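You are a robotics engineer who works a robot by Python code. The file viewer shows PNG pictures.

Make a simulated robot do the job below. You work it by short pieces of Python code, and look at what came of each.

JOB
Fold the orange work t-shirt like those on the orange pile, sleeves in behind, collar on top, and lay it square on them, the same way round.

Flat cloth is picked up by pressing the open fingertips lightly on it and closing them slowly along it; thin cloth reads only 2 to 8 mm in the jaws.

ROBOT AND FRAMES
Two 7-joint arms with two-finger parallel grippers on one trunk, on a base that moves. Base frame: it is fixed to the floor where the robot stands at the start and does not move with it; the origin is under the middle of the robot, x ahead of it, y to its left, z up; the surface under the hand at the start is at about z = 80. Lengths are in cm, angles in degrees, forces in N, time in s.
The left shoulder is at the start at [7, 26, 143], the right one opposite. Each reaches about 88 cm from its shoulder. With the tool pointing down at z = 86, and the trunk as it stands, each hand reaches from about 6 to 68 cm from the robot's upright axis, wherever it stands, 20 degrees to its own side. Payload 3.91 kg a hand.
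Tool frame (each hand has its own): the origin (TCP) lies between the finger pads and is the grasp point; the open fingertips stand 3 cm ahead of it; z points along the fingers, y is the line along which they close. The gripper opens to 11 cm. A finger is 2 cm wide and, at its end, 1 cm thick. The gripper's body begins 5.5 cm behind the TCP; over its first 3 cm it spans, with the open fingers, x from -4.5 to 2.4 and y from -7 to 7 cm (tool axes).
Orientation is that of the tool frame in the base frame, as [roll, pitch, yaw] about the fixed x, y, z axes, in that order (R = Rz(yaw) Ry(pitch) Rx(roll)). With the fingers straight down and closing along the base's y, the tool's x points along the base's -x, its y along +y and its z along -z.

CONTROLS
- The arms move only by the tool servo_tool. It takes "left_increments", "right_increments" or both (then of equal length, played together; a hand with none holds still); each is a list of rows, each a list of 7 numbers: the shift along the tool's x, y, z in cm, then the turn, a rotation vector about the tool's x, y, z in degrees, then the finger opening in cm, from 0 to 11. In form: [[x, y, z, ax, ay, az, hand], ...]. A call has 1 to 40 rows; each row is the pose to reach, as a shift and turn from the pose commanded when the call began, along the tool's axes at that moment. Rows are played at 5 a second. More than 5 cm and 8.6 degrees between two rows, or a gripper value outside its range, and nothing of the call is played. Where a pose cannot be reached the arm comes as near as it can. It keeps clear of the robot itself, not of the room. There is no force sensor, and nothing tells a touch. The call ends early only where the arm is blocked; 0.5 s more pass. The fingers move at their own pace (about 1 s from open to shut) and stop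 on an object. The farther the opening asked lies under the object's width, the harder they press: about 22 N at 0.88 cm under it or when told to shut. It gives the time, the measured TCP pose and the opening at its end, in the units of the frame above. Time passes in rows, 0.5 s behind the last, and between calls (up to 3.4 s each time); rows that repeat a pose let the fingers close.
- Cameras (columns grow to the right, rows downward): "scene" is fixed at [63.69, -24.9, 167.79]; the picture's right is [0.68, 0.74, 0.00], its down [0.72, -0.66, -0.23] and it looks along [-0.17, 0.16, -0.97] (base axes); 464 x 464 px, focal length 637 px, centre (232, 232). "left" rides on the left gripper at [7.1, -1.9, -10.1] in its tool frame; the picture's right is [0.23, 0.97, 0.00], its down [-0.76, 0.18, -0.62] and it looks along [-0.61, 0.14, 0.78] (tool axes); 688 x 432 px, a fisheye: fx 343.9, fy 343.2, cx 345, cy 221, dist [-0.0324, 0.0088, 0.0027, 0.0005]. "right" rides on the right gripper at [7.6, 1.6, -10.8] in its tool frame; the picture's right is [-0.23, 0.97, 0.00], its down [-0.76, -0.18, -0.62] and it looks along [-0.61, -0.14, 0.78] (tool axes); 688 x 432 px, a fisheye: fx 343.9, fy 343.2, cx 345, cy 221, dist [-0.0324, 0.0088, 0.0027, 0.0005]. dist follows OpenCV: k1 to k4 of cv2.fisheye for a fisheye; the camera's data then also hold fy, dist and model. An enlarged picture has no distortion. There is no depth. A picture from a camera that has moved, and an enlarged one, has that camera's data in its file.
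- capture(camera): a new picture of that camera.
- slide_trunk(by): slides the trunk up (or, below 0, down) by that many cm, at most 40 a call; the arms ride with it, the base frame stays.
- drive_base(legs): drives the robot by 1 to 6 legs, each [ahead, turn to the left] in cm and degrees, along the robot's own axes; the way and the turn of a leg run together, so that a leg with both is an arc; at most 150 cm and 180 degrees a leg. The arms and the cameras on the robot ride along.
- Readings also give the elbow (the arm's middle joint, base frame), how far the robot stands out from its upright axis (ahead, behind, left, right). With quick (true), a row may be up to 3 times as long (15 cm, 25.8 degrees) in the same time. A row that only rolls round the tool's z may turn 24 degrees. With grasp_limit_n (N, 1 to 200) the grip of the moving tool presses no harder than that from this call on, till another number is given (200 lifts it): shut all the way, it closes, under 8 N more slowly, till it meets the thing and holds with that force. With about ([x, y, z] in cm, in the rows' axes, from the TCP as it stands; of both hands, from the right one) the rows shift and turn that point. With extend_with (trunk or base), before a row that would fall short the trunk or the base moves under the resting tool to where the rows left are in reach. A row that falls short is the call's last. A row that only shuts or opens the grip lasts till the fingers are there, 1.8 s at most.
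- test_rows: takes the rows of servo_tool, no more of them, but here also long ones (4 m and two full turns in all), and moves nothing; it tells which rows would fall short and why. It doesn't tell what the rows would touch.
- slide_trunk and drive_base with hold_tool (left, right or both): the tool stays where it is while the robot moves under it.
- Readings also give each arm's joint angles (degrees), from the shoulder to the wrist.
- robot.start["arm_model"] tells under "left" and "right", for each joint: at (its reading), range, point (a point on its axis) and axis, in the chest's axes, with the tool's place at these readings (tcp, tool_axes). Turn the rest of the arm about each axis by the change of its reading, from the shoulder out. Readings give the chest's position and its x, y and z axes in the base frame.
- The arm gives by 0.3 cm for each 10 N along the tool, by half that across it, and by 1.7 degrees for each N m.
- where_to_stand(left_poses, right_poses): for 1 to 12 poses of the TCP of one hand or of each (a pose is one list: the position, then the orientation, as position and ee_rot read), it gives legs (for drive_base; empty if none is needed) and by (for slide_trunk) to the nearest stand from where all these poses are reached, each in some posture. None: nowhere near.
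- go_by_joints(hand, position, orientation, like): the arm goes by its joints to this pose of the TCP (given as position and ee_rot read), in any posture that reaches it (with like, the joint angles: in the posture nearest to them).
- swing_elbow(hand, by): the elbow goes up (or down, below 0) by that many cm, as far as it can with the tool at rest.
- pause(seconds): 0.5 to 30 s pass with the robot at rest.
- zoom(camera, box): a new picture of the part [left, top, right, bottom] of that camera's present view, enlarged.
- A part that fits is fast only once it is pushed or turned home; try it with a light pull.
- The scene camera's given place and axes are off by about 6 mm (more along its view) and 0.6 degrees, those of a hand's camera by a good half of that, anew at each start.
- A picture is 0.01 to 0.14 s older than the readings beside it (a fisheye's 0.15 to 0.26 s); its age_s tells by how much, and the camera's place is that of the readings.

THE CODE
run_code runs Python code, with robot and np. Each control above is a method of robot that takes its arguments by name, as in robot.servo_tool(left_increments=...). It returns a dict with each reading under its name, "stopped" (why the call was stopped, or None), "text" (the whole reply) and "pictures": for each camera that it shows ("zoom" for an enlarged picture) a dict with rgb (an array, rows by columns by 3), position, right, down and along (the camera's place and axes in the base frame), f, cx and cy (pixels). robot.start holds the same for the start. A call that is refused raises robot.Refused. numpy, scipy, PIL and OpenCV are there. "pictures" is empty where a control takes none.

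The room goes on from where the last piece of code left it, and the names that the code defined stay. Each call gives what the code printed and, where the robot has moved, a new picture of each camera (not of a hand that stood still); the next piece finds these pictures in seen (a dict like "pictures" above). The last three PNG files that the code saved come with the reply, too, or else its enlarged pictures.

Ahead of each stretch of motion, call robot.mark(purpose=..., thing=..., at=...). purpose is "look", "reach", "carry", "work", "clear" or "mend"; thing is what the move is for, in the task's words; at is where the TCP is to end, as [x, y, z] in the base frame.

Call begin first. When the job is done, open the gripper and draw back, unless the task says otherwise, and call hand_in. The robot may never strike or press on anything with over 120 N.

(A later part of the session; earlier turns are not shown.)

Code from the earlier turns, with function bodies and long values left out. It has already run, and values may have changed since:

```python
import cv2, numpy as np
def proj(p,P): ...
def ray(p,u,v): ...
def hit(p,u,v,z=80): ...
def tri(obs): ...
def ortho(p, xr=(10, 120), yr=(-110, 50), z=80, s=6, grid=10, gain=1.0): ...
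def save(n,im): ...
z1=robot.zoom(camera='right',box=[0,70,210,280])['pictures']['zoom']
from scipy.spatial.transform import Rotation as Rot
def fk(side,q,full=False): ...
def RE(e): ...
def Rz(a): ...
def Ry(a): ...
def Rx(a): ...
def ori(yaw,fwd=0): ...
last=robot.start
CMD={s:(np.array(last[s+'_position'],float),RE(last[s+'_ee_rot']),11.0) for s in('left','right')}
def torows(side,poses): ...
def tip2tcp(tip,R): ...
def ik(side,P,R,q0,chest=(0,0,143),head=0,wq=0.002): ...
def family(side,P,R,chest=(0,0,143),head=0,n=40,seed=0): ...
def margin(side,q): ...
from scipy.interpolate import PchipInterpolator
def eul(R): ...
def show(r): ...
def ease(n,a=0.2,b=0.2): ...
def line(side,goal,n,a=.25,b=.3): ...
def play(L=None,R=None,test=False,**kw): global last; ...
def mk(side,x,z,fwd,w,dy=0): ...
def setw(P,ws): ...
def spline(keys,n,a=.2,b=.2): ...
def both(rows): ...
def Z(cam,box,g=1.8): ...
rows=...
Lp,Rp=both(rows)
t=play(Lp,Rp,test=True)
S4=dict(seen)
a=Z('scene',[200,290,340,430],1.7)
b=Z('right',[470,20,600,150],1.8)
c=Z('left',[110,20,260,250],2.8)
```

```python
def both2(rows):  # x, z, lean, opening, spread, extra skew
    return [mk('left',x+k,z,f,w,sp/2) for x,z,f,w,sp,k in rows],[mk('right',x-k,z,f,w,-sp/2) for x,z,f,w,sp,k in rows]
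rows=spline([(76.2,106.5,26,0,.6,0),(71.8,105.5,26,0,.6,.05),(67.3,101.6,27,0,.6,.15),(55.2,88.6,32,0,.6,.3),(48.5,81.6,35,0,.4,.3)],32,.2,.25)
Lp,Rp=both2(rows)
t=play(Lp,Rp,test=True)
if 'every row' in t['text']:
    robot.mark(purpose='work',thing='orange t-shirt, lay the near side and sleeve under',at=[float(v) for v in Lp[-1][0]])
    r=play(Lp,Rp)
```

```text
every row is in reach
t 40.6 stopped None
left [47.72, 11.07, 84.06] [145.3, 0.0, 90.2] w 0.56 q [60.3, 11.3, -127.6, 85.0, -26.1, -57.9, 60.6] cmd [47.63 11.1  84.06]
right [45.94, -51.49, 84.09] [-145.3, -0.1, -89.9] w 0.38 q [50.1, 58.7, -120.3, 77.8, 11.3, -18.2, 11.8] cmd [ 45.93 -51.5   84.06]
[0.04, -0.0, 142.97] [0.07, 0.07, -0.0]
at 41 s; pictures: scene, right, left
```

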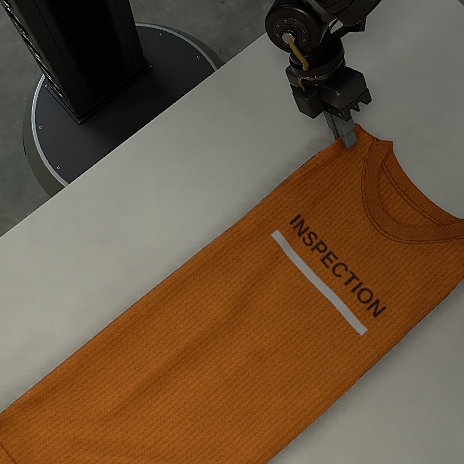

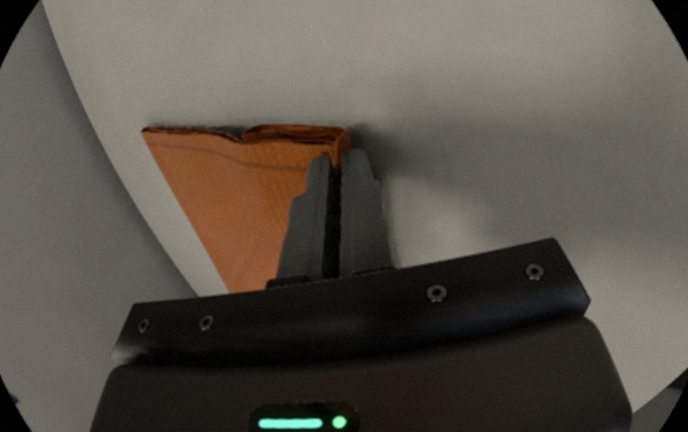

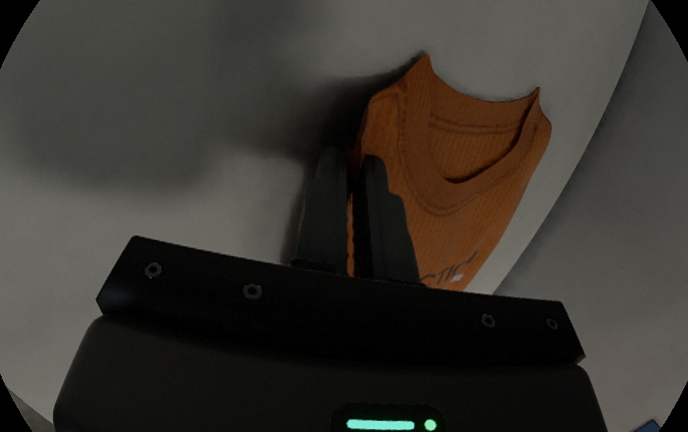

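```python
S5=dict(seen)
b=Z('right',[130,60,390,220],2.0);c=Z('left',[320,30,570,280],2.6);a=Z('scene',[130,100,464,434],1.7)
save('a.png',np.hstack([b['im'],c['im']]));save('b.png',a['im'])
save('c.png',np.hstack([ortho(S5['left'],xr=(40,85),yr=(-25,25),z=80.6,s=10,grid=5,gain=2.2),ortho(S5['right'],xr=(40,85),yr=(-65,-25),z=80.6,s=10,grid=5,gain=1.5),ortho(S5['scene'],xr=(40,85),yr=(-55,20),z=80.8,s=10,grid=5,gain=1.5)]))
```

```text
at 41 s; pictures: a.png, b.png, c.png
```

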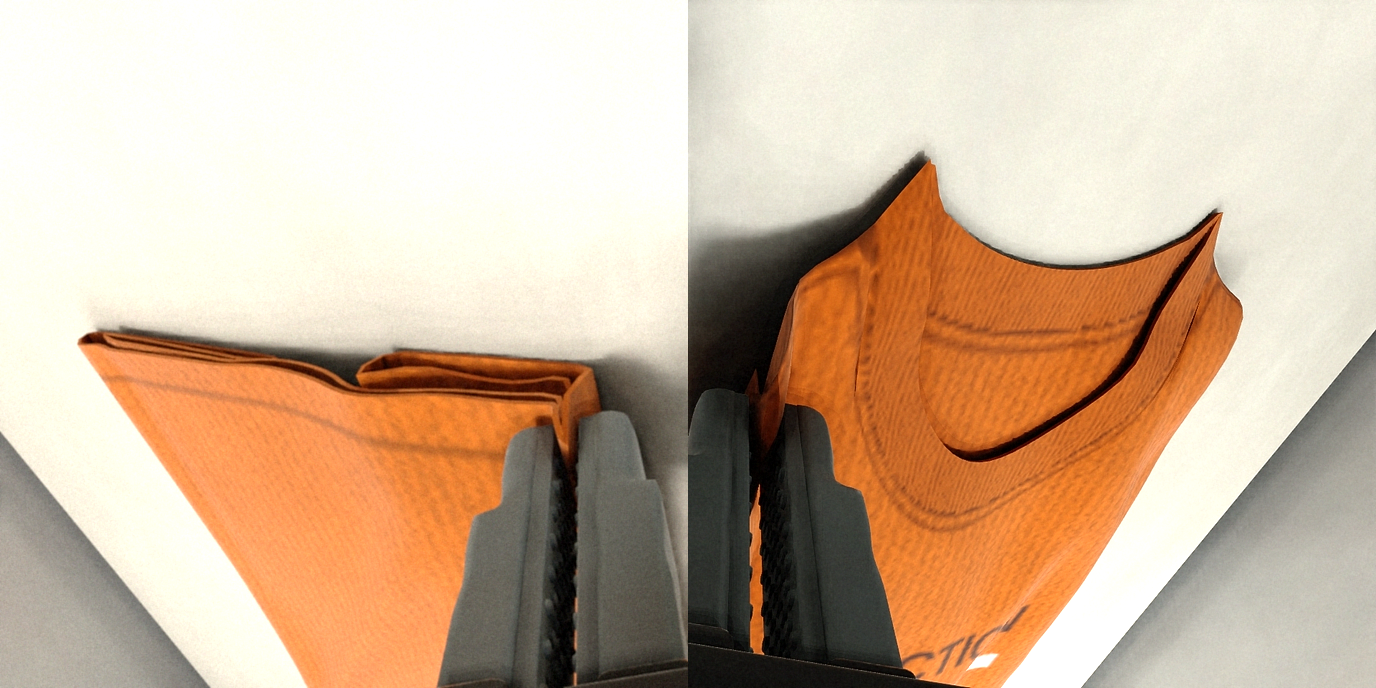

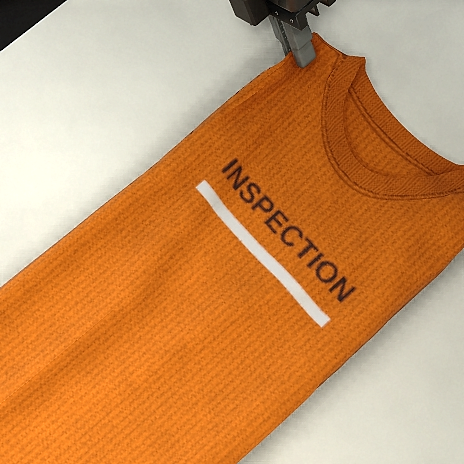

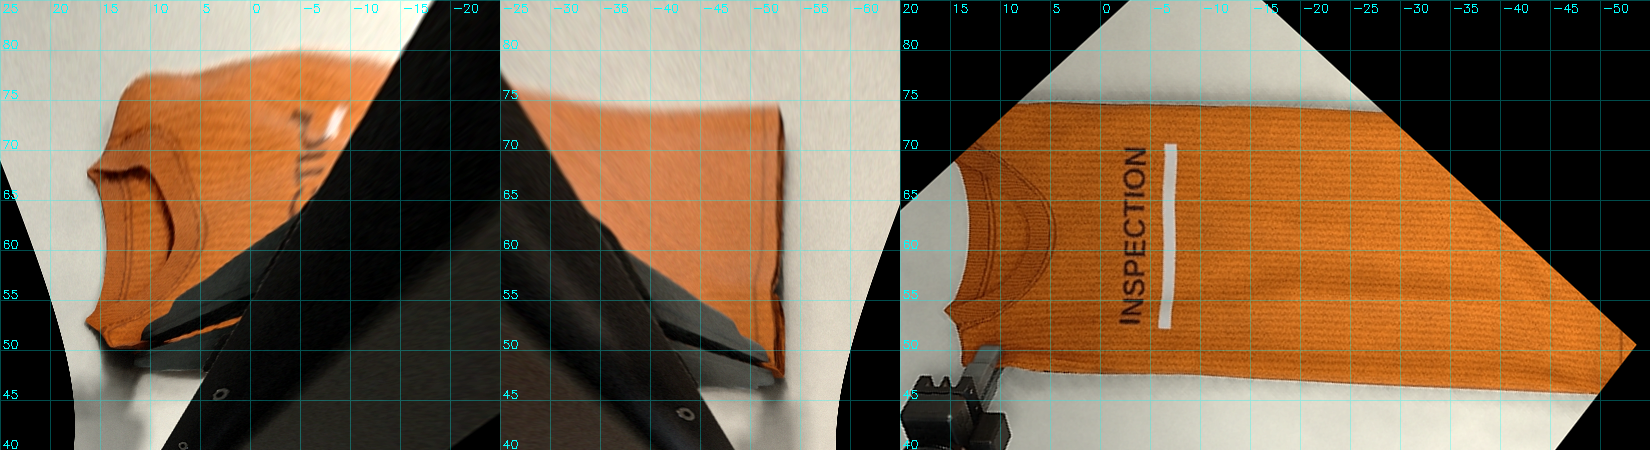

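```python
def path(side,keys,n,a=.2,b=.25,rw=0.25):
    K=[CMD[side]]+list(keys);R0=K[0][1]
    V=np.array([[*p,*Rot.from_matrix(R@R0.T).as_rotvec(degrees=True),w] for p,R,w in K])
    d=np.r_[0,np.cumsum(np.maximum(np.linalg.norm(np.diff(V[:,:3],axis=0),axis=1),rw*np.linalg.norm(np.diff(V[:,3:6],axis=0),axis=1))+1e-3)]
    U=PchipInterpolator(d/d[-1],V)(ease(n,a,b))
    return [(u[:3],Rot.from_rotvec(u[3:6],degrees=True).as_matrix()@R0,float(np.clip(u[6],0,11))) for u in U]
def steps(side,P):
    Q=[CMD[side]]+P
    return max(np.linalg.norm(a[0]-b[0]) for a,b in zip(Q,Q[1:])).round(2),max(np.degrees(Rot.from_matrix(a[1]@b[1].T).magnitude()) for a,b in zip(Q,Q[1:])).round(2)
def release(side,ds,ws):
    p,R,_=CMD[side];return [(p-d*R[:,2],R,w) for d,w in zip(ds,ws)]
ds=[0,0,0.1,0.6,1.6,3.0,4.8];ws=[1.2,1.9,2.6,2.6,3.0,3.4,3.8]
La,Ra=release('left',ds,ws),release('right',ds,ws)
keep=dict(CMD);CMD['left'],CMD['right']=La[-1],Ra[-1]
Lb=path('left',[(np.array([45,11.5,94.]),ori(70,22),5.5),(np.array([54.5,13.9,99.]),ori(28.4),6.5)],16,0.0,.3)
Rb=path('right',[(np.array([37,-51,95.]),ori(-115,22),5.5),(np.array([22,-50,101.]),ori(180),6.5)],16,0.0,.25)
CMD.update(keep)
Lp,Rp=La+Lb,Ra+Rb
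print(steps('left',Lp),steps('right',Rp))
t=play(Lp,Rp,test=True)
```

```text
(np.float64(1.8), np.float64(5.04)) (np.float64(1.93), np.float64(7.91))
every row is in reach
at 41 s; pictures: scene
```

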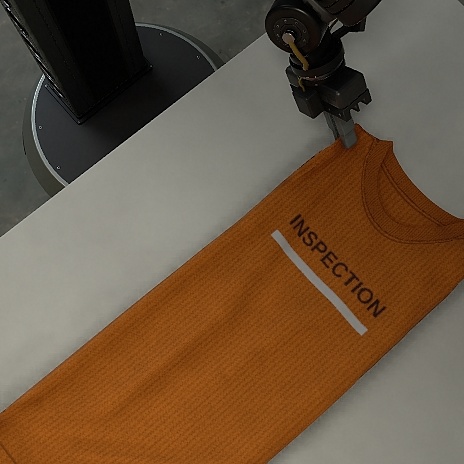

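```python
w2=list(np.linspace(4.25,6.5,6))+[6.5]*10
Lp,Rp=La+setw(Lb,w2),Ra+setw(Rb,w2)
robot.mark(purpose='clear',thing='orange t-shirt, sides folded under',at=[float(v) for v in Lp[-1][0]])
r=play(Lp,Rp)
```

```text
t 46.3 stopped None
left [54.51, 13.86, 99.0] [-179.9, 0.1, 28.3] w 6.54 q [79.9, 13.7, -110.1, 76.9, -66.1, -4.5, 2.2] cmd [54.5 13.9 99. ]
right [21.99, -49.99, 101.04] [-179.8, 0.0, -179.9] w 6.47 q [64.0, 91.2, -107.5, 127.4, -52.8, -24.4, 117.7] cmd [ 22. -50. 101.]
[0.03, -0.03, 143.01] [0.07, 0.07, -0.0]
at 46 s; pictures: scene, right, left
```

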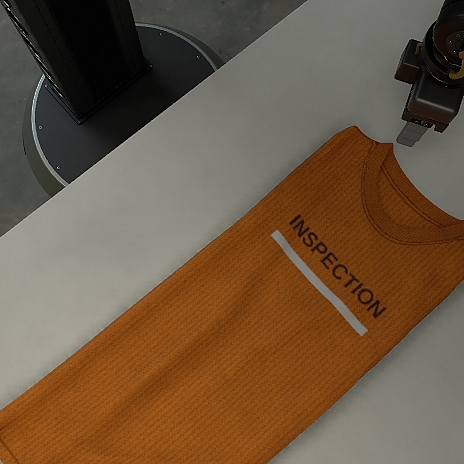

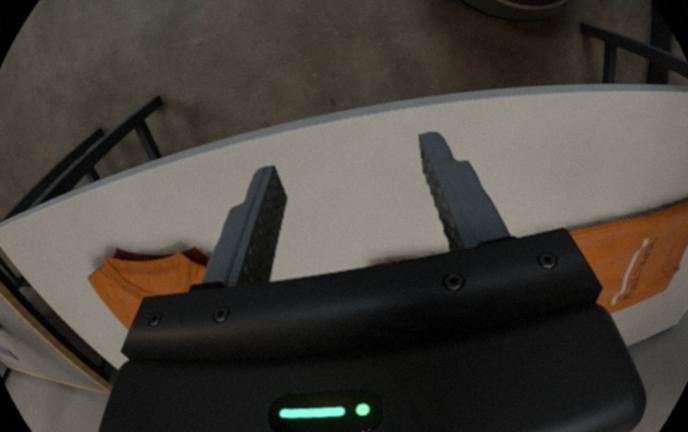

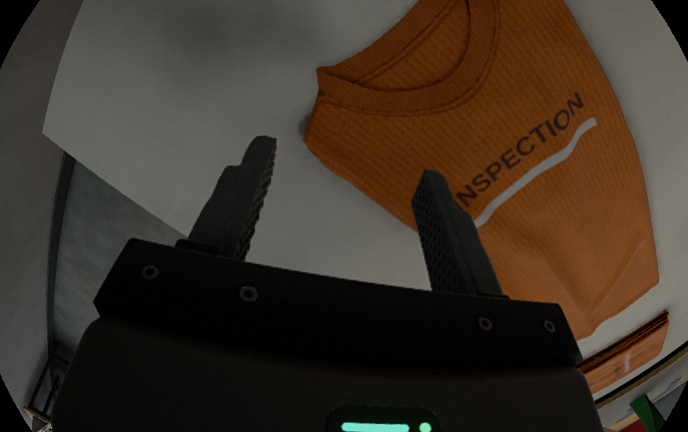

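```python
S6=dict(seen)
for uv in [(160,99),(140,122),(584,27),(610,42)]: print('foot',uv,hit(S6['right'],*uv,2).round(1))
zp=Z('right',[60,200,240,360],1.5);zq=Z('left',[430,60,688,400],2.4);zs2=Z('right',[540,170,688,330],1.5)
save('a.png',np.hstack([zp['im'],zs2['im']]));save('b.png',zq['im'])
save('c.png',ortho(S6['scene'],xr=(40,85),yr=(-55,20),z=80.8,s=14,grid=5,gain=1.5))
```

```text
foot (160, 99) [  29.4 -121.2    2. ]
foot (140, 122) [  34.6 -134.4    2. ]
foot (584, 27) [32.3 34.5  2. ]
foot (610, 42) [37.8 48.   2. ]
at 46 s; pictures: a.png, b.png, c.png
```

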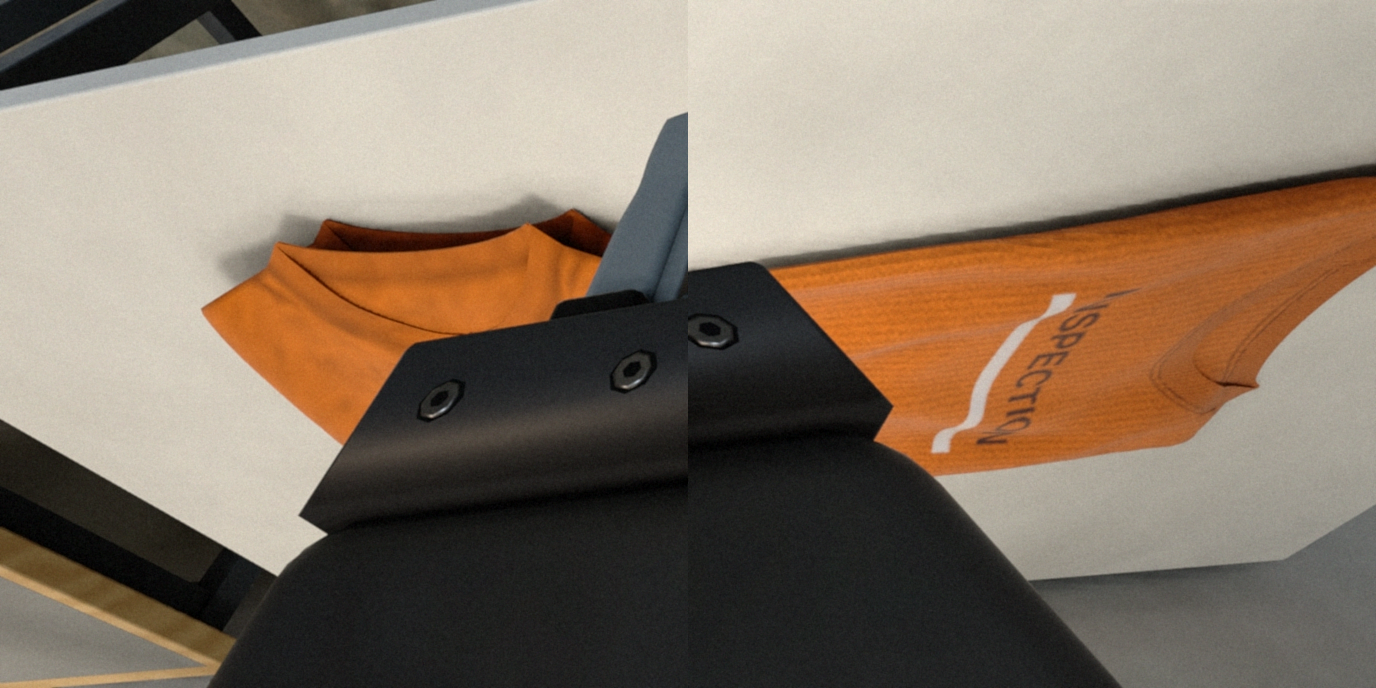

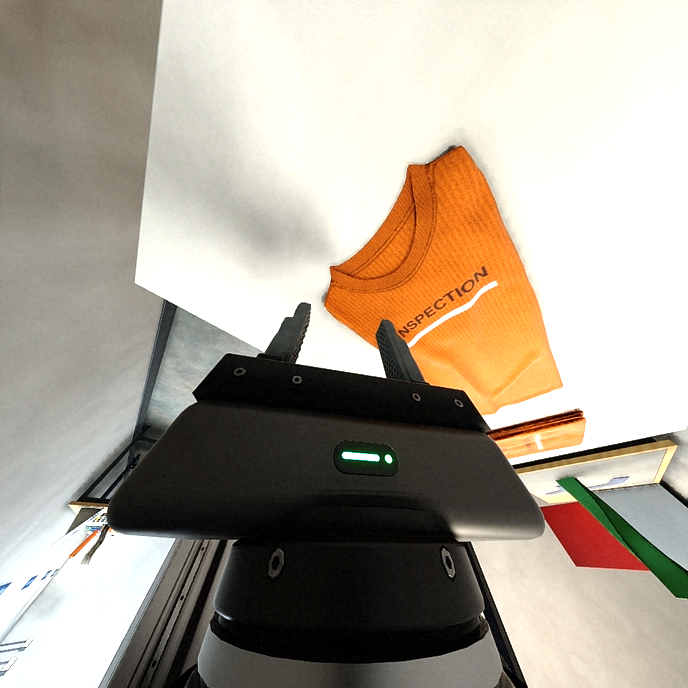

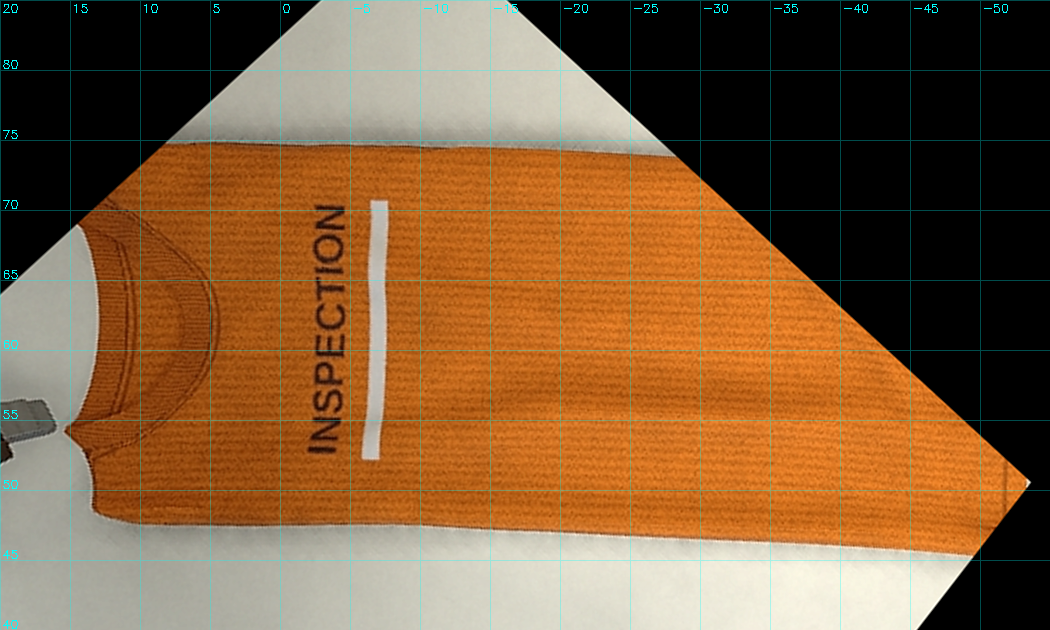

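```python
print('pile tipR',tri([(z1,206,227),(zp,275,241)]))
print('pile tipL',tri([(z1,372,204),(zp,528,223)]))
print('pile shR',tri([(z1,165,285),(zp,202,308)]))
print('low tipL',tri([(z1,416,210),(zp,573,208)]))
print('low tipR',tri([(z1,250,223),(zp,327,219)]))
zq2=Z('left',[455,90,625,260],2.4);zq3=Z('left',[560,230,688,400],2.4)
save('a.png',np.hstack([zq2['im'],zq3['im']]))
# height of the white bar from the right camera, its y being known
for uv in [(1064,295),(1056,310),(1022,330),(995,365),(978,400),(970,420),(942,434),(938,450)]:
    d=ray(zs2,uv[0]-688,uv[1]);P=zs2['position']+d*(-6.1-zs2['position'][1])/d[1];print(P.round(1))
```

```text
pile tipR (array([ 36.20692407, -91.8945874 ,  81.46314455]), [array([-0.5,  0.1]), array([ 0.9, -0.5])])
pile tipL (array([ 37.96721501, -76.73043254,  81.73840593]), [array([ 0.6, -0.1]), array([-0.4,  0.2])])
pile shR (array([ 39.01411872, -98.32302431,  82.92907842]), [array([-0.3,  0.1]), array([ 0.7, -0.4])])
low tipL (array([ 39.04329488, -75.42247083,  79.74445722]), [array([ 1. , -0.3]), array([-0.9,  0.6])])
low tipR (array([ 36.64678484, -90.17807844,  79.65510271]), [array([ 0.6, -0.1]), array([-0.3,  0.2])])
[52.3 -6.1 82.1]
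[53.6 -6.1 82.3]
[56.4 -6.1 81.4]
[60.2 -6.1 81.3]
[63.8 -6.1 81.7]
[65.8 -6.1 82.1]
[69.1 -6.1 81.1]
[70.7 -6.1 81.5]
at 46 s; pictures: a.png
```

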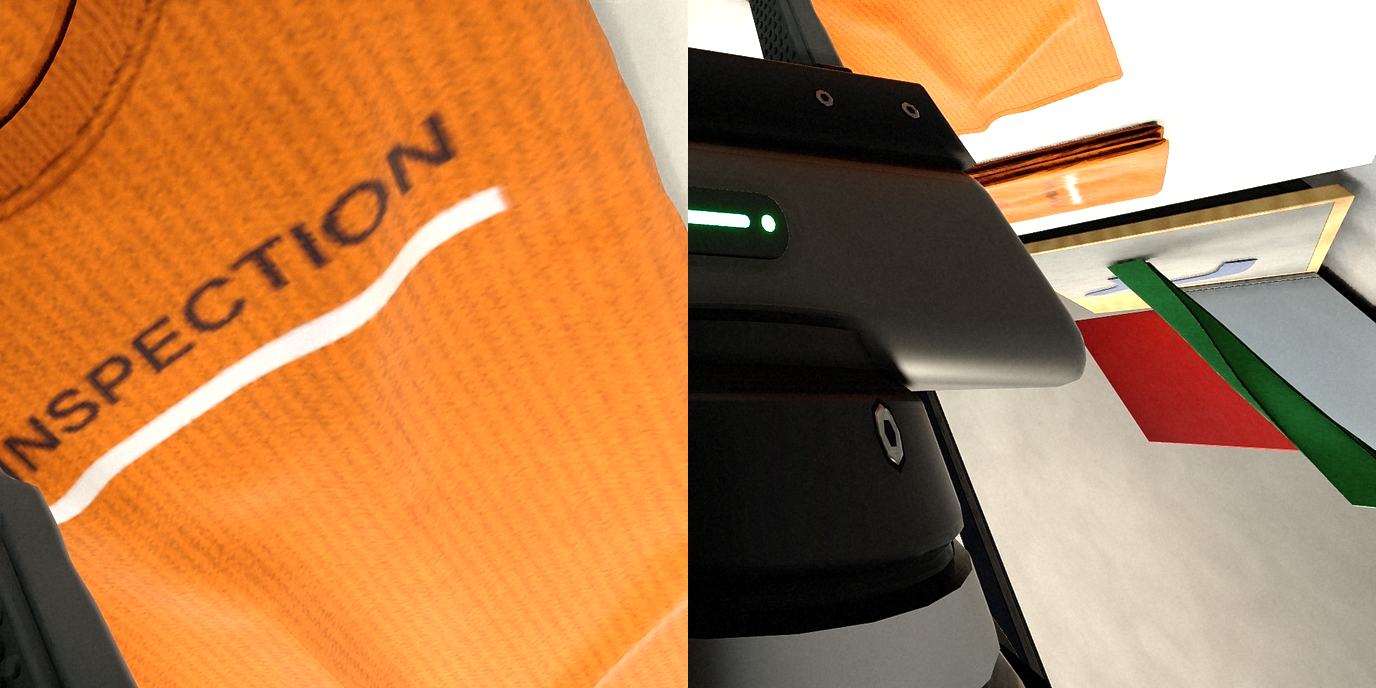

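```python
def chk(name,base,cz,poses):
    out=[]
    for side,(P,R) in poses.items():
        F=[f for f in family(side,P,R,(base[0],base[1],cz),base[2],n=14) if f[1][2]<-60]
        if not F: out.append(side+' none');continue
        b=max(F,key=lambda a:margin(side,a[1]));out.append(f"{side} {b[0].round(0)} {b[1].round(0)} m{margin(side,b[1]):.0f}")
    print(name,base,cz,' | '.join(out))
for base in[(16.2,-4.3,-30),(14,-8,-25),(14.7,-2.6,-20),(13,-12,-15)]:
  for cz in(143,133):
    for z in(83,125):
        chk(z,base,cz,{'left':((70,-20.4,z),ori(-1.8)),'right':((51,-19.9,z),ori(178.2))})
u=np.array([np.cos(np.radians(-7.5)),np.sin(np.radians(-7.5)),0]);v=np.array([-u[1],u[0],0]);F0=np.array([72.2,-88.5,0])
def pp(side,s,z,lean):
    R=Rz(-7.5)@ori(90 if side=='left' else -90,lean);return tip2tcp(F0+s*u+(9.5 if side=='left' else -9.5)*v+[0,0,z],R),R
for base in[(17,-81,-7.5),(20,-81.5,-7.5)]:
  for cz in(143,133):
    for a in[(-2.5,85,-20),(-2.5,85,0),(-35,120,0)]:
        chk(a,base,cz,{s:pp(s,*a) for s in('left','right')})
```

```text
83 (16.2, -4.3, -30) 143 left [ 62.  -3. 123.] [  58.    2. -102.   37.  -57.   -9.  -26.] m25 | right [ 37. -37. 118.] [ 48.  -7. -97.  60. -66. -35. 124.] m16
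125 (16.2, -4.3, -30) 143 left [ 68.   3. 159.] [ 117.   13. -119.   94.  -65.   24.   18.] m19 | right [ 38. -34. 168.] [ 136.  -14. -125.  113.  -32.   25. -172.] m0
83 (16.2, -4.3, -30) 133 left [ 68.  -1. 123.] [  78.    8. -122.   68.  -55.    0.    2.] m25 | right [ 43. -40. 119.] [  69.   -9. -113.   83.  -68.  -18.  154.] m14
125 (16.2, -4.3, -30) 133 left [ 64.   4. 156.] [ 130.   11. -123.   91.  -65.   38.   15.] m19 | right [ 31. -33. 164.] [ 149.  -10. -124.  111.  -27.   40. -172.] m0
83 (14, -8, -25) 143 left [ 57.  -2. 120.] [ 50.  -0. -61.  25. -58. -37. -63.] m23 | right [ 33. -37. 113.] [ 36.  -8. -68.  55. -68. -57. 106.] m15
125 (14, -8, -25) 143 left [ 65.   2. 158.] [ 116.   11. -120.   90.  -65.   26.   11.] m19 | right [ 41. -39. 164.] [ 126.  -10. -114.  110.  -49.   24. -172.] m0
83 (14, -8, -25) 133 left [ 65.  -2. 123.] [  77.    6. -121.   63.  -55.    2.   -5.] m26 | right [ 43. -41. 117.] [  66.   -9. -108.   79.  -72.  -21.  155.] m12
125 (14, -8, -25) 133 left [ 60.   3. 156.] [ 130.    8. -126.   87.  -63.   41.    9.] m21 | right [ 34. -37. 161.] [ 142.   -8. -115.  107.  -42.   40. -172.] m0
83 (14.7, -2.6, -20) 143 left none | right [ 42. -39. 121.] [  56.    2. -110.   71.  -59.  -26.  140.] m25
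125 (14.7, -2.6, -20) 143 left [ 60.   2. 158.] [ 117.   -6. -126.   74.  -60.   35.    9.] m17 | right [ 42. -38. 165.] [ 127.    1. -119.  120.  -49.   20. -172.] m0
83 (14.7, -2.6, -20) 133 left [ 57.  -2. 117.] [ 62. -12. -68.  19. -70. -33. -52.] m11 | right [ 45. -41. 118.] [  68.    4. -109.   91.  -69.  -22.  158.] m14
125 (14.7, -2.6, -20) 133 left [ 57.   2. 154.] [ 127.   -8. -128.   69.  -62.   49.    5.] m15 | right [ 34. -36. 163.] [ 145.    2. -124.  117.  -37.   37. -172.] m0
83 (13, -12, -15) 143 left none | right [ 42. -40. 118.] [ 49.  -5. -96.  62. -66. -34. 138.] m18
125 (13, -12, -15) 143 left [ 59.   1. 160.] [ 119.    0. -128.   83.  -56.   33.    6.] m19 | right [ 46. -41. 162.] [ 122.   -5. -109.  113.  -58.   21. -164.] m8
83 (13, -12, -15) 133 left [ 60.  -3. 122.] [  75.   -3. -119.   50.  -59.    5.  -18.] m20 | right [ 46. -42. 115.] [  62.   -4. -101.   82.  -77.  -26.  162.] m7
125 (13, -12, -15) 133 left [ 56.   1. 155.] [ 128.   -0. -125.   78.  -64.   44.   -1.] m20 | right [ 42. -42. 158.] [ 132.   -2. -102.  110.  -62.   35. -168.] m4
(-2.5, 85, -20) (17, -81, -7.5) 143 left none | right none
(-2.5, 85, 0) (17, -81, -7.5) 143 left [ 62. -62. 128.] [  69.    2. -116.   57.  -56.   -4.   58.] m25 | right [  55. -112.  128.] [  69.    3. -117.   58.  -56.   -4.   58.] m26
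(-35, 120, 0) (17, -81, -7.5) 143 left none | right none
(-2.5, 85, -20) (17, -81, -7.5) 133 left [ 62. -68. 124.] [  79.   -7. -129.   41.  -68.   36.   52.] m16 | right [  58. -106.  125.] [  80.   -6. -130.   43.  -66.   36.   54.] m17
(-2.5, 85, 0) (17, -81, -7.5) 133 left [ 65. -60. 127.] [  84.    5. -122.   77.  -57.    1.   74.] m25 | right [  58. -114.  127.] [  84.    6. -122.   78.  -57.    1.   74.] m25
(-35, 120, 0) (17, -81, -7.5) 133 left none | right none
(-2.5, 85, -20) (20, -81.5, -7.5) 143 left [ 61. -71. 126.] [  66.  -13. -140.   27.  -59.   41.   53.] m7 | right [  57. -103.  126.] [  66.  -12. -139.   27.  -59.   40.   52.] m8
(-2.5, 85, 0) (20, -81.5, -7.5) 143 left [ 65. -61. 129.] [  70.    4. -120.   67.  -54.   -7.   66.] m27 | right [  58. -114.  128.] [  68.    6. -115.   67.  -57.  -10.   63.] m27
(-35, 120, 0) (20, -81.5, -7.5) 143 left none | right none
(-2.5, 85, -20) (20, -81.5, -7.5) 133 left [ 67. -65. 125.] [  80.   -1. -122.   56.  -68.   26.   59.] m16 | right [  61. -110.  125.] [  80.   -0. -122.   57.  -68.   26.   60.] m16
(-2.5, 85, 0) (20, -81.5, -7.5) 133 left [ 68. -60. 128.] [  85.    6. -124.   86.  -55.   -2.   80.] m23 | right [  60. -116.  127.] [  83.    8. -120.   85.  -59.   -4.   78.] m25
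(-35, 120, 0) (20, -81.5, -7.5) 133 left none | right none
at 46 s; pictures: none, as the robot has not moved
```

```python
for bx in(8,11,14):
  base=(bx,-88.5+(72.2-bx)*np.tan(np.radians(7.5)),-7.5);base=tuple(np.round(base,1).tolist())
  for cz in(133,125):
    for a in[(-35,120,-15),(-35,120,-30),(-2.5,85,-10),(-2.5,85,-20)]:
        chk(a,base,cz,{s:pp(s,*a) for s in('left',)})
```

```text
(-35, 120, -15) (8.0, -80.0, -7.5) 133 left [ 44. -53. 161.] [ 141.   13. -118.  132.  -37.   40.  123.] m12
(-35, 120, -30) (8.0, -80.0, -7.5) 133 left [ 51. -51. 152.] [ 123.   17. -105.  123.  -55.   52.  115.] m21
(-2.5, 85, -10) (8.0, -80.0, -7.5) 133 left none
(-2.5, 85, -20) (8.0, -80.0, -7.5) 133 left none
(-35, 120, -15) (8.0, -80.0, -7.5) 125 left [ 43. -49. 153.] [ 141.   18. -103.  127.  -52.   54.  120.] m17
(-35, 120, -30) (8.0, -80.0, -7.5) 125 left [ 47. -50. 150.] [ 133.   18. -103.  119.  -56.   65.  113.] m25
(-2.5, 85, -10) (8.0, -80.0, -7.5) 125 left [ 53. -70. 120.] [  86.  -12. -139.   29.  -67.   46.   49.] m8
(-2.5, 85, -20) (8.0, -80.0, -7.5) 125 left none
(-35, 120, -15) (11.0, -80.4, -7.5) 133 left [ 42. -55. 165.] [ 149.    8. -126.  137.  -22.   37.  128.] m7
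(-35, 120, -30) (11.0, -80.4, -7.5) 133 left [ 55. -51. 150.] [118.  19. -95. 129. -59.  50. 122.] m15
(-2.5, 85, -10) (11.0, -80.4, -7.5) 133 left [ 56. -69. 124.] [  79.  -10. -132.   33.  -63.   34.   51.] m13
(-2.5, 85, -20) (11.0, -80.4, -7.5) 133 left none
(-35, 120, -15) (11.0, -80.4, -7.5) 125 left [ 50. -49. 149.] [131.  20. -85. 131. -63.  54. 128.] m13
(-35, 120, -30) (11.0, -80.4, -7.5) 125 left [ 50. -49. 149.] [132.  20. -99. 125. -52.  63. 123.] m19
(-2.5, 85, -10) (11.0, -80.4, -7.5) 125 left [ 58. -65. 123.] [  89.   -3. -123.   48.  -70.   28.   54.] m14
(-2.5, 85, -20) (11.0, -80.4, -7.5) 125 left none
(-35, 120, -15) (14.0, -80.8, -7.5) 133 left [ 46. -55. 164.] [ 147.   10. -119.  142.  -25.   35.  135.] m2
(-35, 120, -30) (14.0, -80.8, -7.5) 133 left [ 51. -54. 160.] [ 138.   13. -121.  135.  -25.   47.  129.] m9
(-2.5, 85, -10) (14.0, -80.8, -7.5) 133 left [ 60. -65. 125.] [  81.   -2. -123.   50.  -64.   21.   57.] m20
(-2.5, 85, -20) (14.0, -80.8, -7.5) 133 left none
(-35, 120, -15) (14.0, -80.8, -7.5) 125 left [ 43. -50. 157.] [ 153.   18. -110.  136.  -30.   53.  136.] m8
(-35, 120, -30) (14.0, -80.8, -7.5) 125 left [ 58. -50. 142.] [117.  20. -74. 130. -68.  61. 131.] m14
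(-2.5, 85, -10) (14.0, -80.8, -7.5) 125 left [ 62. -62. 123.] [  90.    2. -119.   63.  -69.   22.   62.] m15
(-2.5, 85, -20) (14.0, -80.8, -7.5) 125 left [ 60. -68. 122.] [  88.   -9. -134.   42.  -71.   46.   51.] m13
at 46 s; pictures: none, as the robot has not moved
```

```python
def sync(r):
    global last
    last=r
    for s in('left','right'): CMD[s]=(np.array(r[s+'_position'],float),RE(r[s+'_ee_rot']),CMD[s][2])
robot.mark(purpose='reach',thing='orange t-shirt, middle of the folded strip',at=[70,-20.4,94])
r=robot.drive_base(legs=[[18.1,-26]]);sync(r);show(r);print(r['text'])
gl=(np.array([70,-20.4,94.]),ori(-1.8),6.5);gr=(np.array([51,-19.9,94.]),ori(178.2),6.5)
Lp=line('left',gl,18);Rp=line('right',gr,18,.2,.3)
print(steps('left',Lp),steps('right',Rp))
t=play(Lp+[(gl[0]-[0,0,11],gl[1],6.5)],Rp+[(gr[0]-[0,0,11],gr[1],6.5)],test=True)
```

```text
t 48.5 stopped None
left [72.69, -15.67, 98.9] [-179.8, 0.1, 2.2] w 6.54 q [79.9, 13.7, -110.1, 76.9, -66.1, -4.6, 2.3] cmd [ 72.69 -15.67  98.9 ]
right [15.45, -58.72, 100.91] [180.0, -0.1, 154.1] w 6.47 q [63.8, 91.2, -107.4, 127.2, -52.6, -24.2, 117.4] cmd [ 15.45 -58.72 100.91]
[17.69, -4.25, 143.0] [17.42, -3.87, -26.1]
time: 48.5
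left_position: [72.69, -15.67, 98.9]
left_ee_rot: [-179.8, 0.1, 2.2]
left_width: 6.54
left_joint angles: [79.9, 13.7, -110.1, 76.9, -66.1, -4.6, 2.3]
left_elbow: [70.9, 5.6, 135.4]
right_position: [15.45, -58.72, 100.91]
right_ee_rot: [180.0, -0.1, 154.1]
right_width: 6.47
right_joint angles: [63.8, 91.2, -107.4, 127.2, -52.6, -24.2, 117.4]
right_elbow: [-2.9, -65.2, 141.2]
trunk travel left (down, up): [-94.0, 0.0]
robot x, y, heading: [17.42, -3.87, -26.1]
stands out: [63.0, 28.0, 40.0, 71.0]
chest position: [17.69, -4.25, 143.0]
chest axes: [[0.8981, -0.4397, -0.0016], [0.4397, 0.8981, 0.0011], [0.001, -0.0017, 1.0]]
(np.float64(0.51), np.float64(0.28)) (np.float64(3.6), np.float64(1.63))
every row is in reach
at 48 s; pictures: scene, right, left
```

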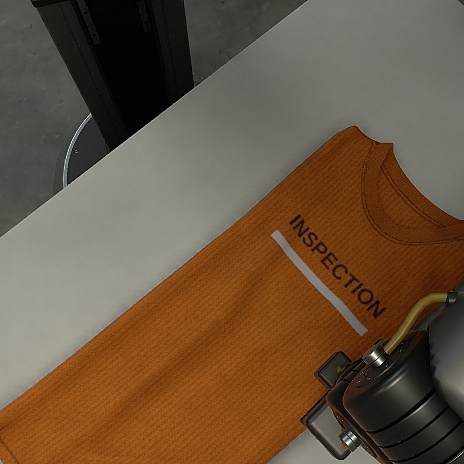

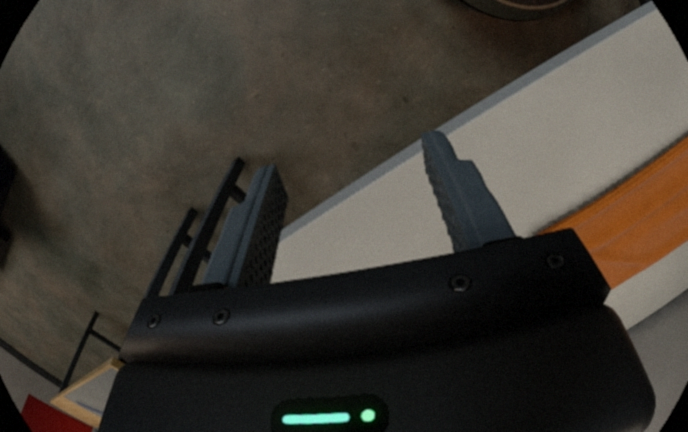

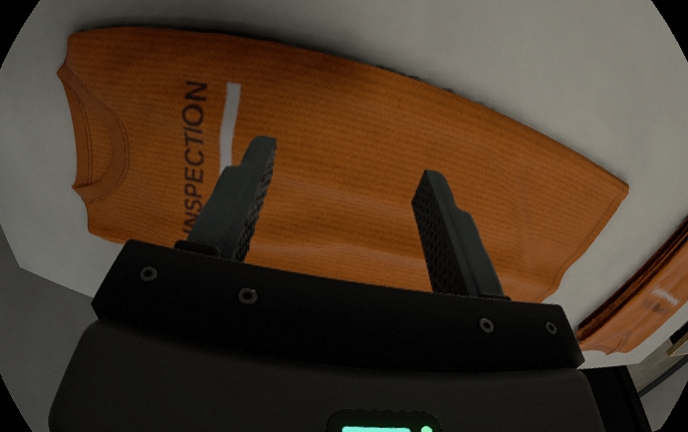

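```python
S7=dict(seen)
gl=(np.array([70,-20.4,96.]),ori(-1.8),6.5);gr=(np.array([51,-19.9,96.]),ori(178.2),6.5)
Lp=line('left',gl,16);Rp=line('right',gr,16,.2,.3);print(steps('right',Rp))
robot.mark(purpose='reach',thing='orange t-shirt, both edges at the half-fold line',at=[51,-19.9,96])
r=play(Lp,Rp)
```

```text
(np.float64(4.03), np.float64(1.84))
t 50.9 stopped None
left [71.07, -18.3, 97.28] [-179.8, 0.1, -0.2] w 6.54 q [78.0, 8.7, -110.9, 72.1, -65.1, -4.5, 0.5] cmd [ 70.  -20.4  96. ]
right [36.13, -36.25, 98.07] [179.8, -0.3, 168.0] w 6.47 q [63.2, 31.8, -101.6, 128.3, -83.8, -33.5, 172.9] cmd [ 51.  -19.9  96. ]
[17.62, -4.02, 143.02] [17.41, -3.86, -26.1]
at 51 s; pictures: scene, right, left
```

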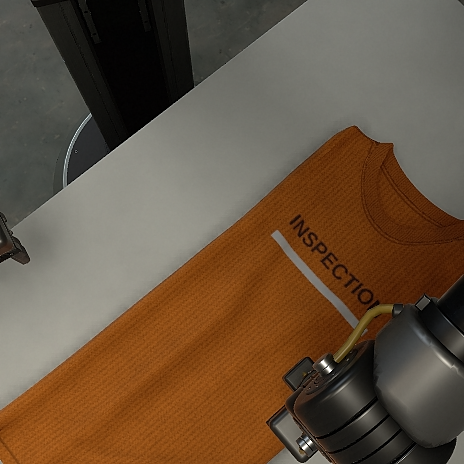

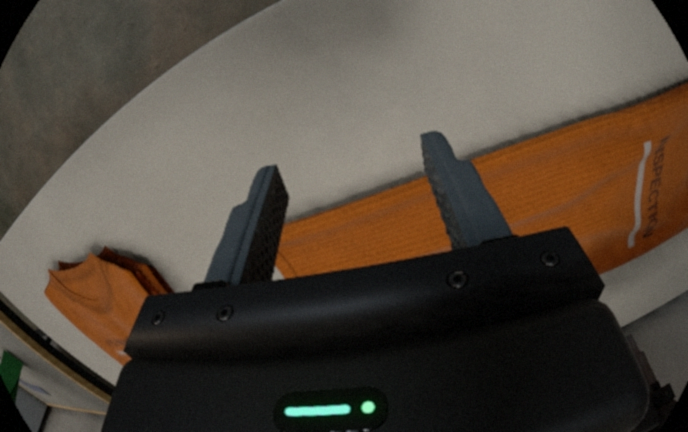

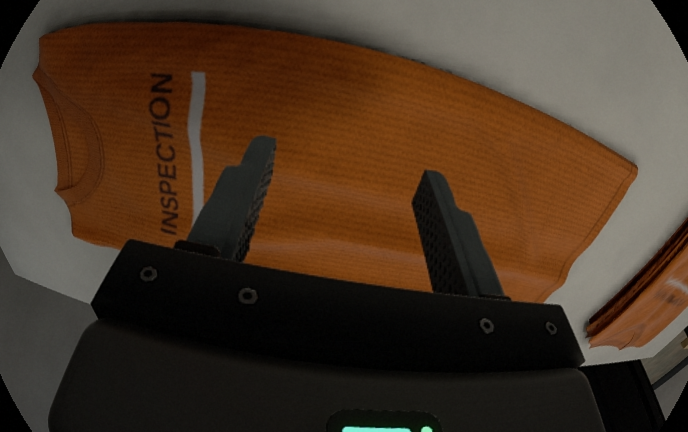

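```python
print(r['text'])
sync(r);S8=dict(seen)
save('a.png',ortho(S8['left'],xr=(40,85),yr=(-60,22),z=80.7,s=13,grid=5,gain=2.0))
save('b.png',ortho(S7['left'],xr=(40,85),yr=(-60,22),z=80.7,s=13,grid=5,gain=2.0))
for n,a,b in[('far tip',(57,71),(33,75)),('near tip',(71,187),(54,190)),('far sh',(69,36),(40,36)),('hem far',(628,187),(637,169))]:
    print(n,hit(S7['left'],*a,80.5).round(1),hit(S8['left'],*b,80.5).round(1))
gl=(np.array([70,-20.4,90.]),ori(-1.8),6.5);gr=(np.array([51,-19.9,90.]),ori(178.2),6.5)
Lp=line('left',gl,10);Rp=path('right',[(np.array([43,-29.,92.5]),ori(175),6.5),gr],10)
print(steps('right',Rp))
t=play(Lp+[(gl[0]-[0,0,7],gl[1],6.5)],Rp+[(gr[0]-[0,0,7],gr[1],6.5)],test=True)
```

```text
time: 50.9
left_position: [71.07, -18.3, 97.28]
left_ee_rot: [-179.8, 0.1, -0.2]
left_width: 6.54
left_joint angles: [78.0, 8.7, -110.9, 72.1, -65.1, -4.5, 0.5]
left_elbow: [69.6, 2.7, 134.1]
right_position: [36.13, -36.25, 98.07]
right_ee_rot: [179.8, -0.3, 168.0]
right_width: 6.47
right_joint angles: [63.2, 31.8, -101.6, 128.3, -83.8, -33.5, 172.9]
right_elbow: [31.6, -59.2, 127.3]
right hand out of reach, approached as far as the arm can: row 9 (row 9: joint 5, 7 at its end (1 is at the shoulder); short by 1.1 cm and 0.0 degrees)
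left joints allow a turn about the tool's z of: [190.0, -180.0]
right joints allow a turn about the tool's z of: [0.0, -340.0]
trunk travel left (down, up): [-94.0, 0.0]
robot x, y, heading: [17.41, -3.86, -26.1]
stands out: [63.0, 28.0, 37.0, 50.0]
chest position: [17.62, -4.02, 143.02]
chest axes: [[0.898, -0.4399, -0.0004], [0.4399, 0.898, -0.0002], [0.0005, 0.0, 1.0]]
far tip [69.3 15.3 80.5] [69.1 15.3 80.5]
near tip [53.9 15.7 80.5] [53.9 15.7 80.5]
far sh [73.3 13.2 80.5] [73.4 13.5 80.5]
hem far [ 73.1 -53.3  80.5] [ 72.9 -53.4  80.5]
(np.float64(2.86), np.float64(1.91))
every row is in reach
at 51 s; pictures: scene, a.png, b.png
```

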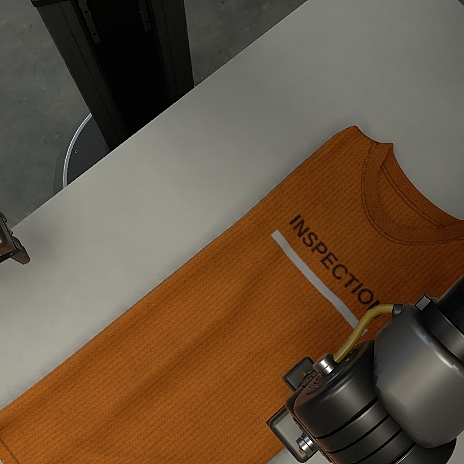

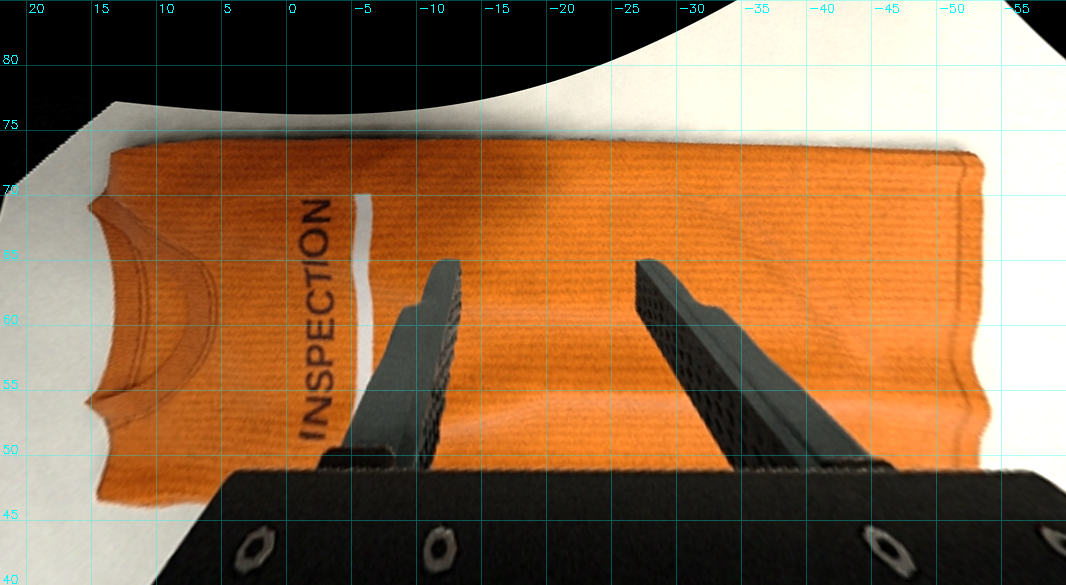

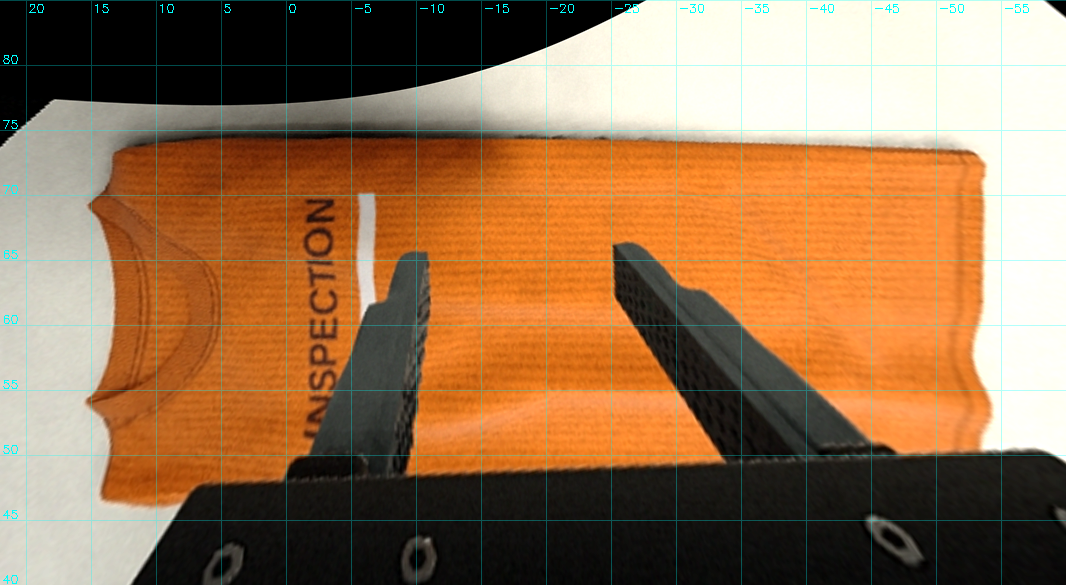

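```python
HALF=9.6
def pair(cx,cy,z,ang,lean=0,w=0,half=None):
    # ang: direction from the right hand to the left; z of the tips; lean<0: fingers toward the collar side
    h=HALF if half is None else half
    e=np.array([np.cos(np.radians(ang)),np.sin(np.radians(ang)),0]);out=[]
    for sg,yaw in((1,90),(-1,-90)):
        R=Rz(ang-90)@ori(yaw,lean);out.append((tip2tcp(np.array([cx,cy,z])+sg*h*e,R),R,w))
    return out
def pairs(rows):
    P=[pair(*a) for a in rows];return [p[0] for p in P],[p[1] for p in P]
print(pair(60.6,-20.35,80,-1.6))
gl,gr=pair(60.6,-20.35,87,-1.6,0,6.5)
pre_L=[gl,gl];pre_R=[(np.array([43,-29.,92.5]),ori(175),6.5),gr]
for name,K in {'A':[(60.6,-20.35,80,-1.6),(60.6,-20.35,92,-1.6),(60.6,-20.35,100,-1.6),(60.6,-20.35,106,-1.6),(60.6,-20.35,112,-1.6),(60.6,-20.35,118,-1.6)],
               'B':[(60.6,-20.35,80,-1.6),(60.6,-20.35,92,-1.6),(61.5,-20.35,100,0),(62.5,-20.35,106,4),(63,-20.35,112,10),(62,-20.35,118,22),(58,-21,121,45,-10),(50,-20,121,63.9,-25)]}.items():
    a,b=pairs(K);print(name);t=play(pre_L+a,pre_R+b,test=True)
```

```text
[(array([ 70.1962571 , -20.61804773,  83.        ]), array([[ 9.99610115e-01, -2.79216387e-02, -3.41941455e-18],
       [-2.79216387e-02, -9.99610115e-01, -1.22416933e-16],
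       [ 0.00000000e+00,  1.22464680e-16, -1.00000000e+00]]), 0), (array([ 51.0037429 , -20.08195227,  83.        ]), array([[-9.99610115e-01,  2.79216387e-02,  3.41941455e-18],
       [ 2.79216387e-02,  9.99610115e-01,  1.22416933e-16],
       [ 0.00000000e+00,  1.22464680e-16, -1.00000000e+00]]), 0)]
A
right hand would fall short: row 6, 7, 8 (row 6: joint 5, 7 at its end (1 is at the shoulder); short by 4.8 cm and 0.0 degrees; another posture of the arm reaches the last pose; with extend_with the robot looks for a place from which the rows are in reach)
B
every row is in reach
at 51 s; pictures: scene
```

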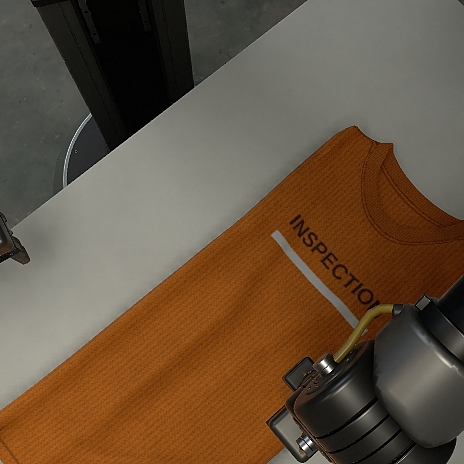

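```python
gl,gr=pair(60.6,-20.35,84.5,-1.6,0,6.5)
Lp=line('left',gl,11,.25,.2);Rp=path('right',[(np.array([43,-29.,92.5]),ori(175),6.5),(np.array([49.8,-21.4,89.6]),gr[1],6.5),gr],11,.2,.25)
print(steps('right',Rp))
t=play(Lp,Rp,test=True)
assert 'every row' in t['text']
robot.mark(purpose='reach',thing='orange t-shirt, both edges at the half-fold line',at=[51,-20.1,83.2])
r=play(Lp,Rp)
assert 'out of reach' not in r['text']
for s in('left','right'):
    e=np.array(r[s+'_position'])-CMD[s][0];print(s,e.round(2))
sync(r)
gl,gr=pair(60.6,-20.35,80.15,-1.6,0,6.5)
r=play(line('left',gl,5,.2,.6),line('right',gr,5,.2,.6))
```

```text
(np.float64(2.83), np.float64(1.75))
every row is in reach
t 53.6 stopped None
left [70.17, -20.64, 87.49] [179.9, -0.1, -1.2] w 6.54 q [67.5, -1.0, -116.4, 49.3, -56.1, -1.6, -9.9] cmd [ 70.2  -20.62  87.5 ]
right [50.88, -19.96, 87.54] [179.8, 0.3, 178.7] w 6.47 q [60.3, -2.5, -110.8, 80.8, -65.7, -26.5, 148.2] cmd [ 51.   -20.08  87.5 ]
[17.56, -4.01, 142.95] [17.4, -3.86, -26.1]
left [-0.03 -0.02 -0.01]
right [-0.12  0.12  0.04]
t 54.9 stopped None
left [70.12, -20.69, 83.48] [179.9, -0.3, -1.7] w 6.51 q [62.0, -6.2, -120.2, 34.6, -52.1, 3.6, -16.0] cmd [ 70.2  -20.62  83.15]
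right [50.98, -20.1, 83.47] [-179.8, 0.1, 178.6] w 6.47 q [56.3, -4.0, -112.9, 71.6, -60.3, -25.9, 140.9] cmd [ 51.   -20.08  83.15]
[17.34, -3.96, 142.98] [17.4, -3.86, -26.1]
at 55 s; pictures: scene, right, left
```

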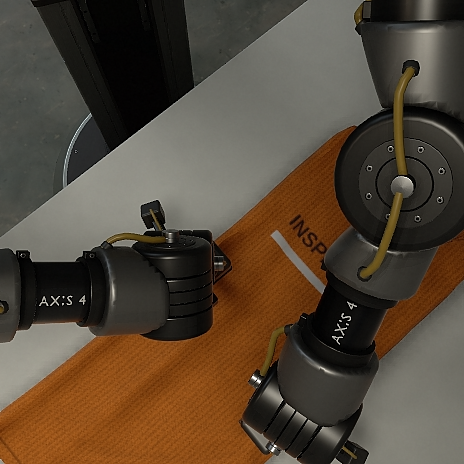

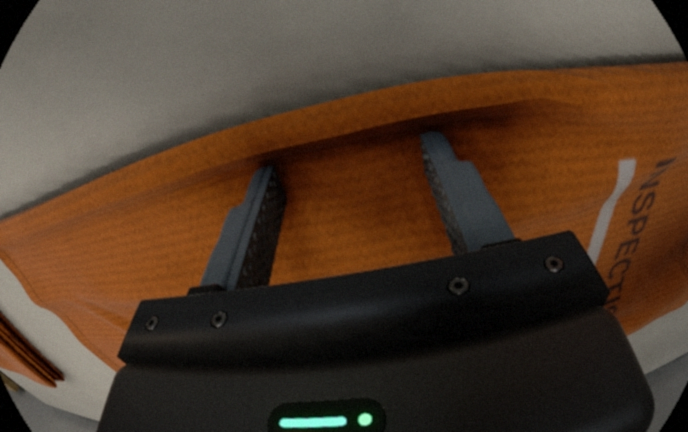

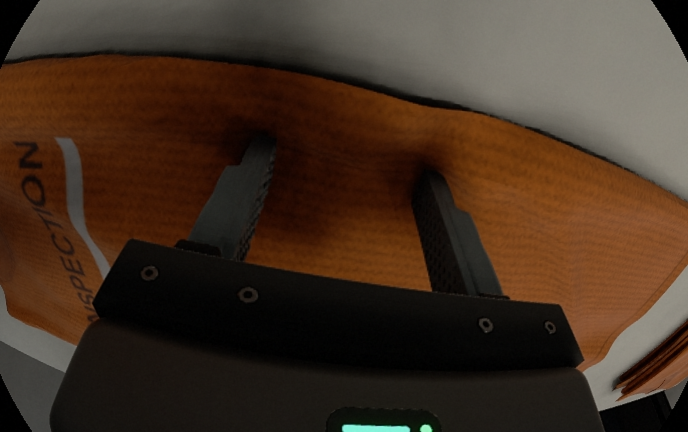

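```python
robot.mark(purpose='work',thing='orange t-shirt, pinch the half-fold line',at=[float(v) for v in gl[0]])
ws=list(np.linspace(6.05,0,14))+[0]
r=play([(gl[0],gl[1],w) for w in ws],[(gr[0],gr[1],w) for w in ws])
a=Z('right',[230,50,450,270],2.0);b=Z('left',[240,50,460,270],2.6)
save('a.png',np.hstack([a['im'],b['im']]))
```

```text
t 65.4 stopped None
left [70.15, -20.75, 83.49] [180.0, -0.3, -2.1] w 0.84 q [62.1, -6.4, -120.2, 34.5, -52.2, 3.5, -16.3] cmd [ 70.2  -20.62  83.15]
right [50.99, -20.02, 83.47] [-179.8, 0.3, 178.4] w 0.8 q [56.2, -3.8, -112.6, 71.9, -60.4, -26.4, 141.2] cmd [ 51.   -20.08  83.15]
[17.42, -3.96, 142.96] [17.4, -3.86, -26.1]
at 65 s; pictures: scene, right, left, a.png
```

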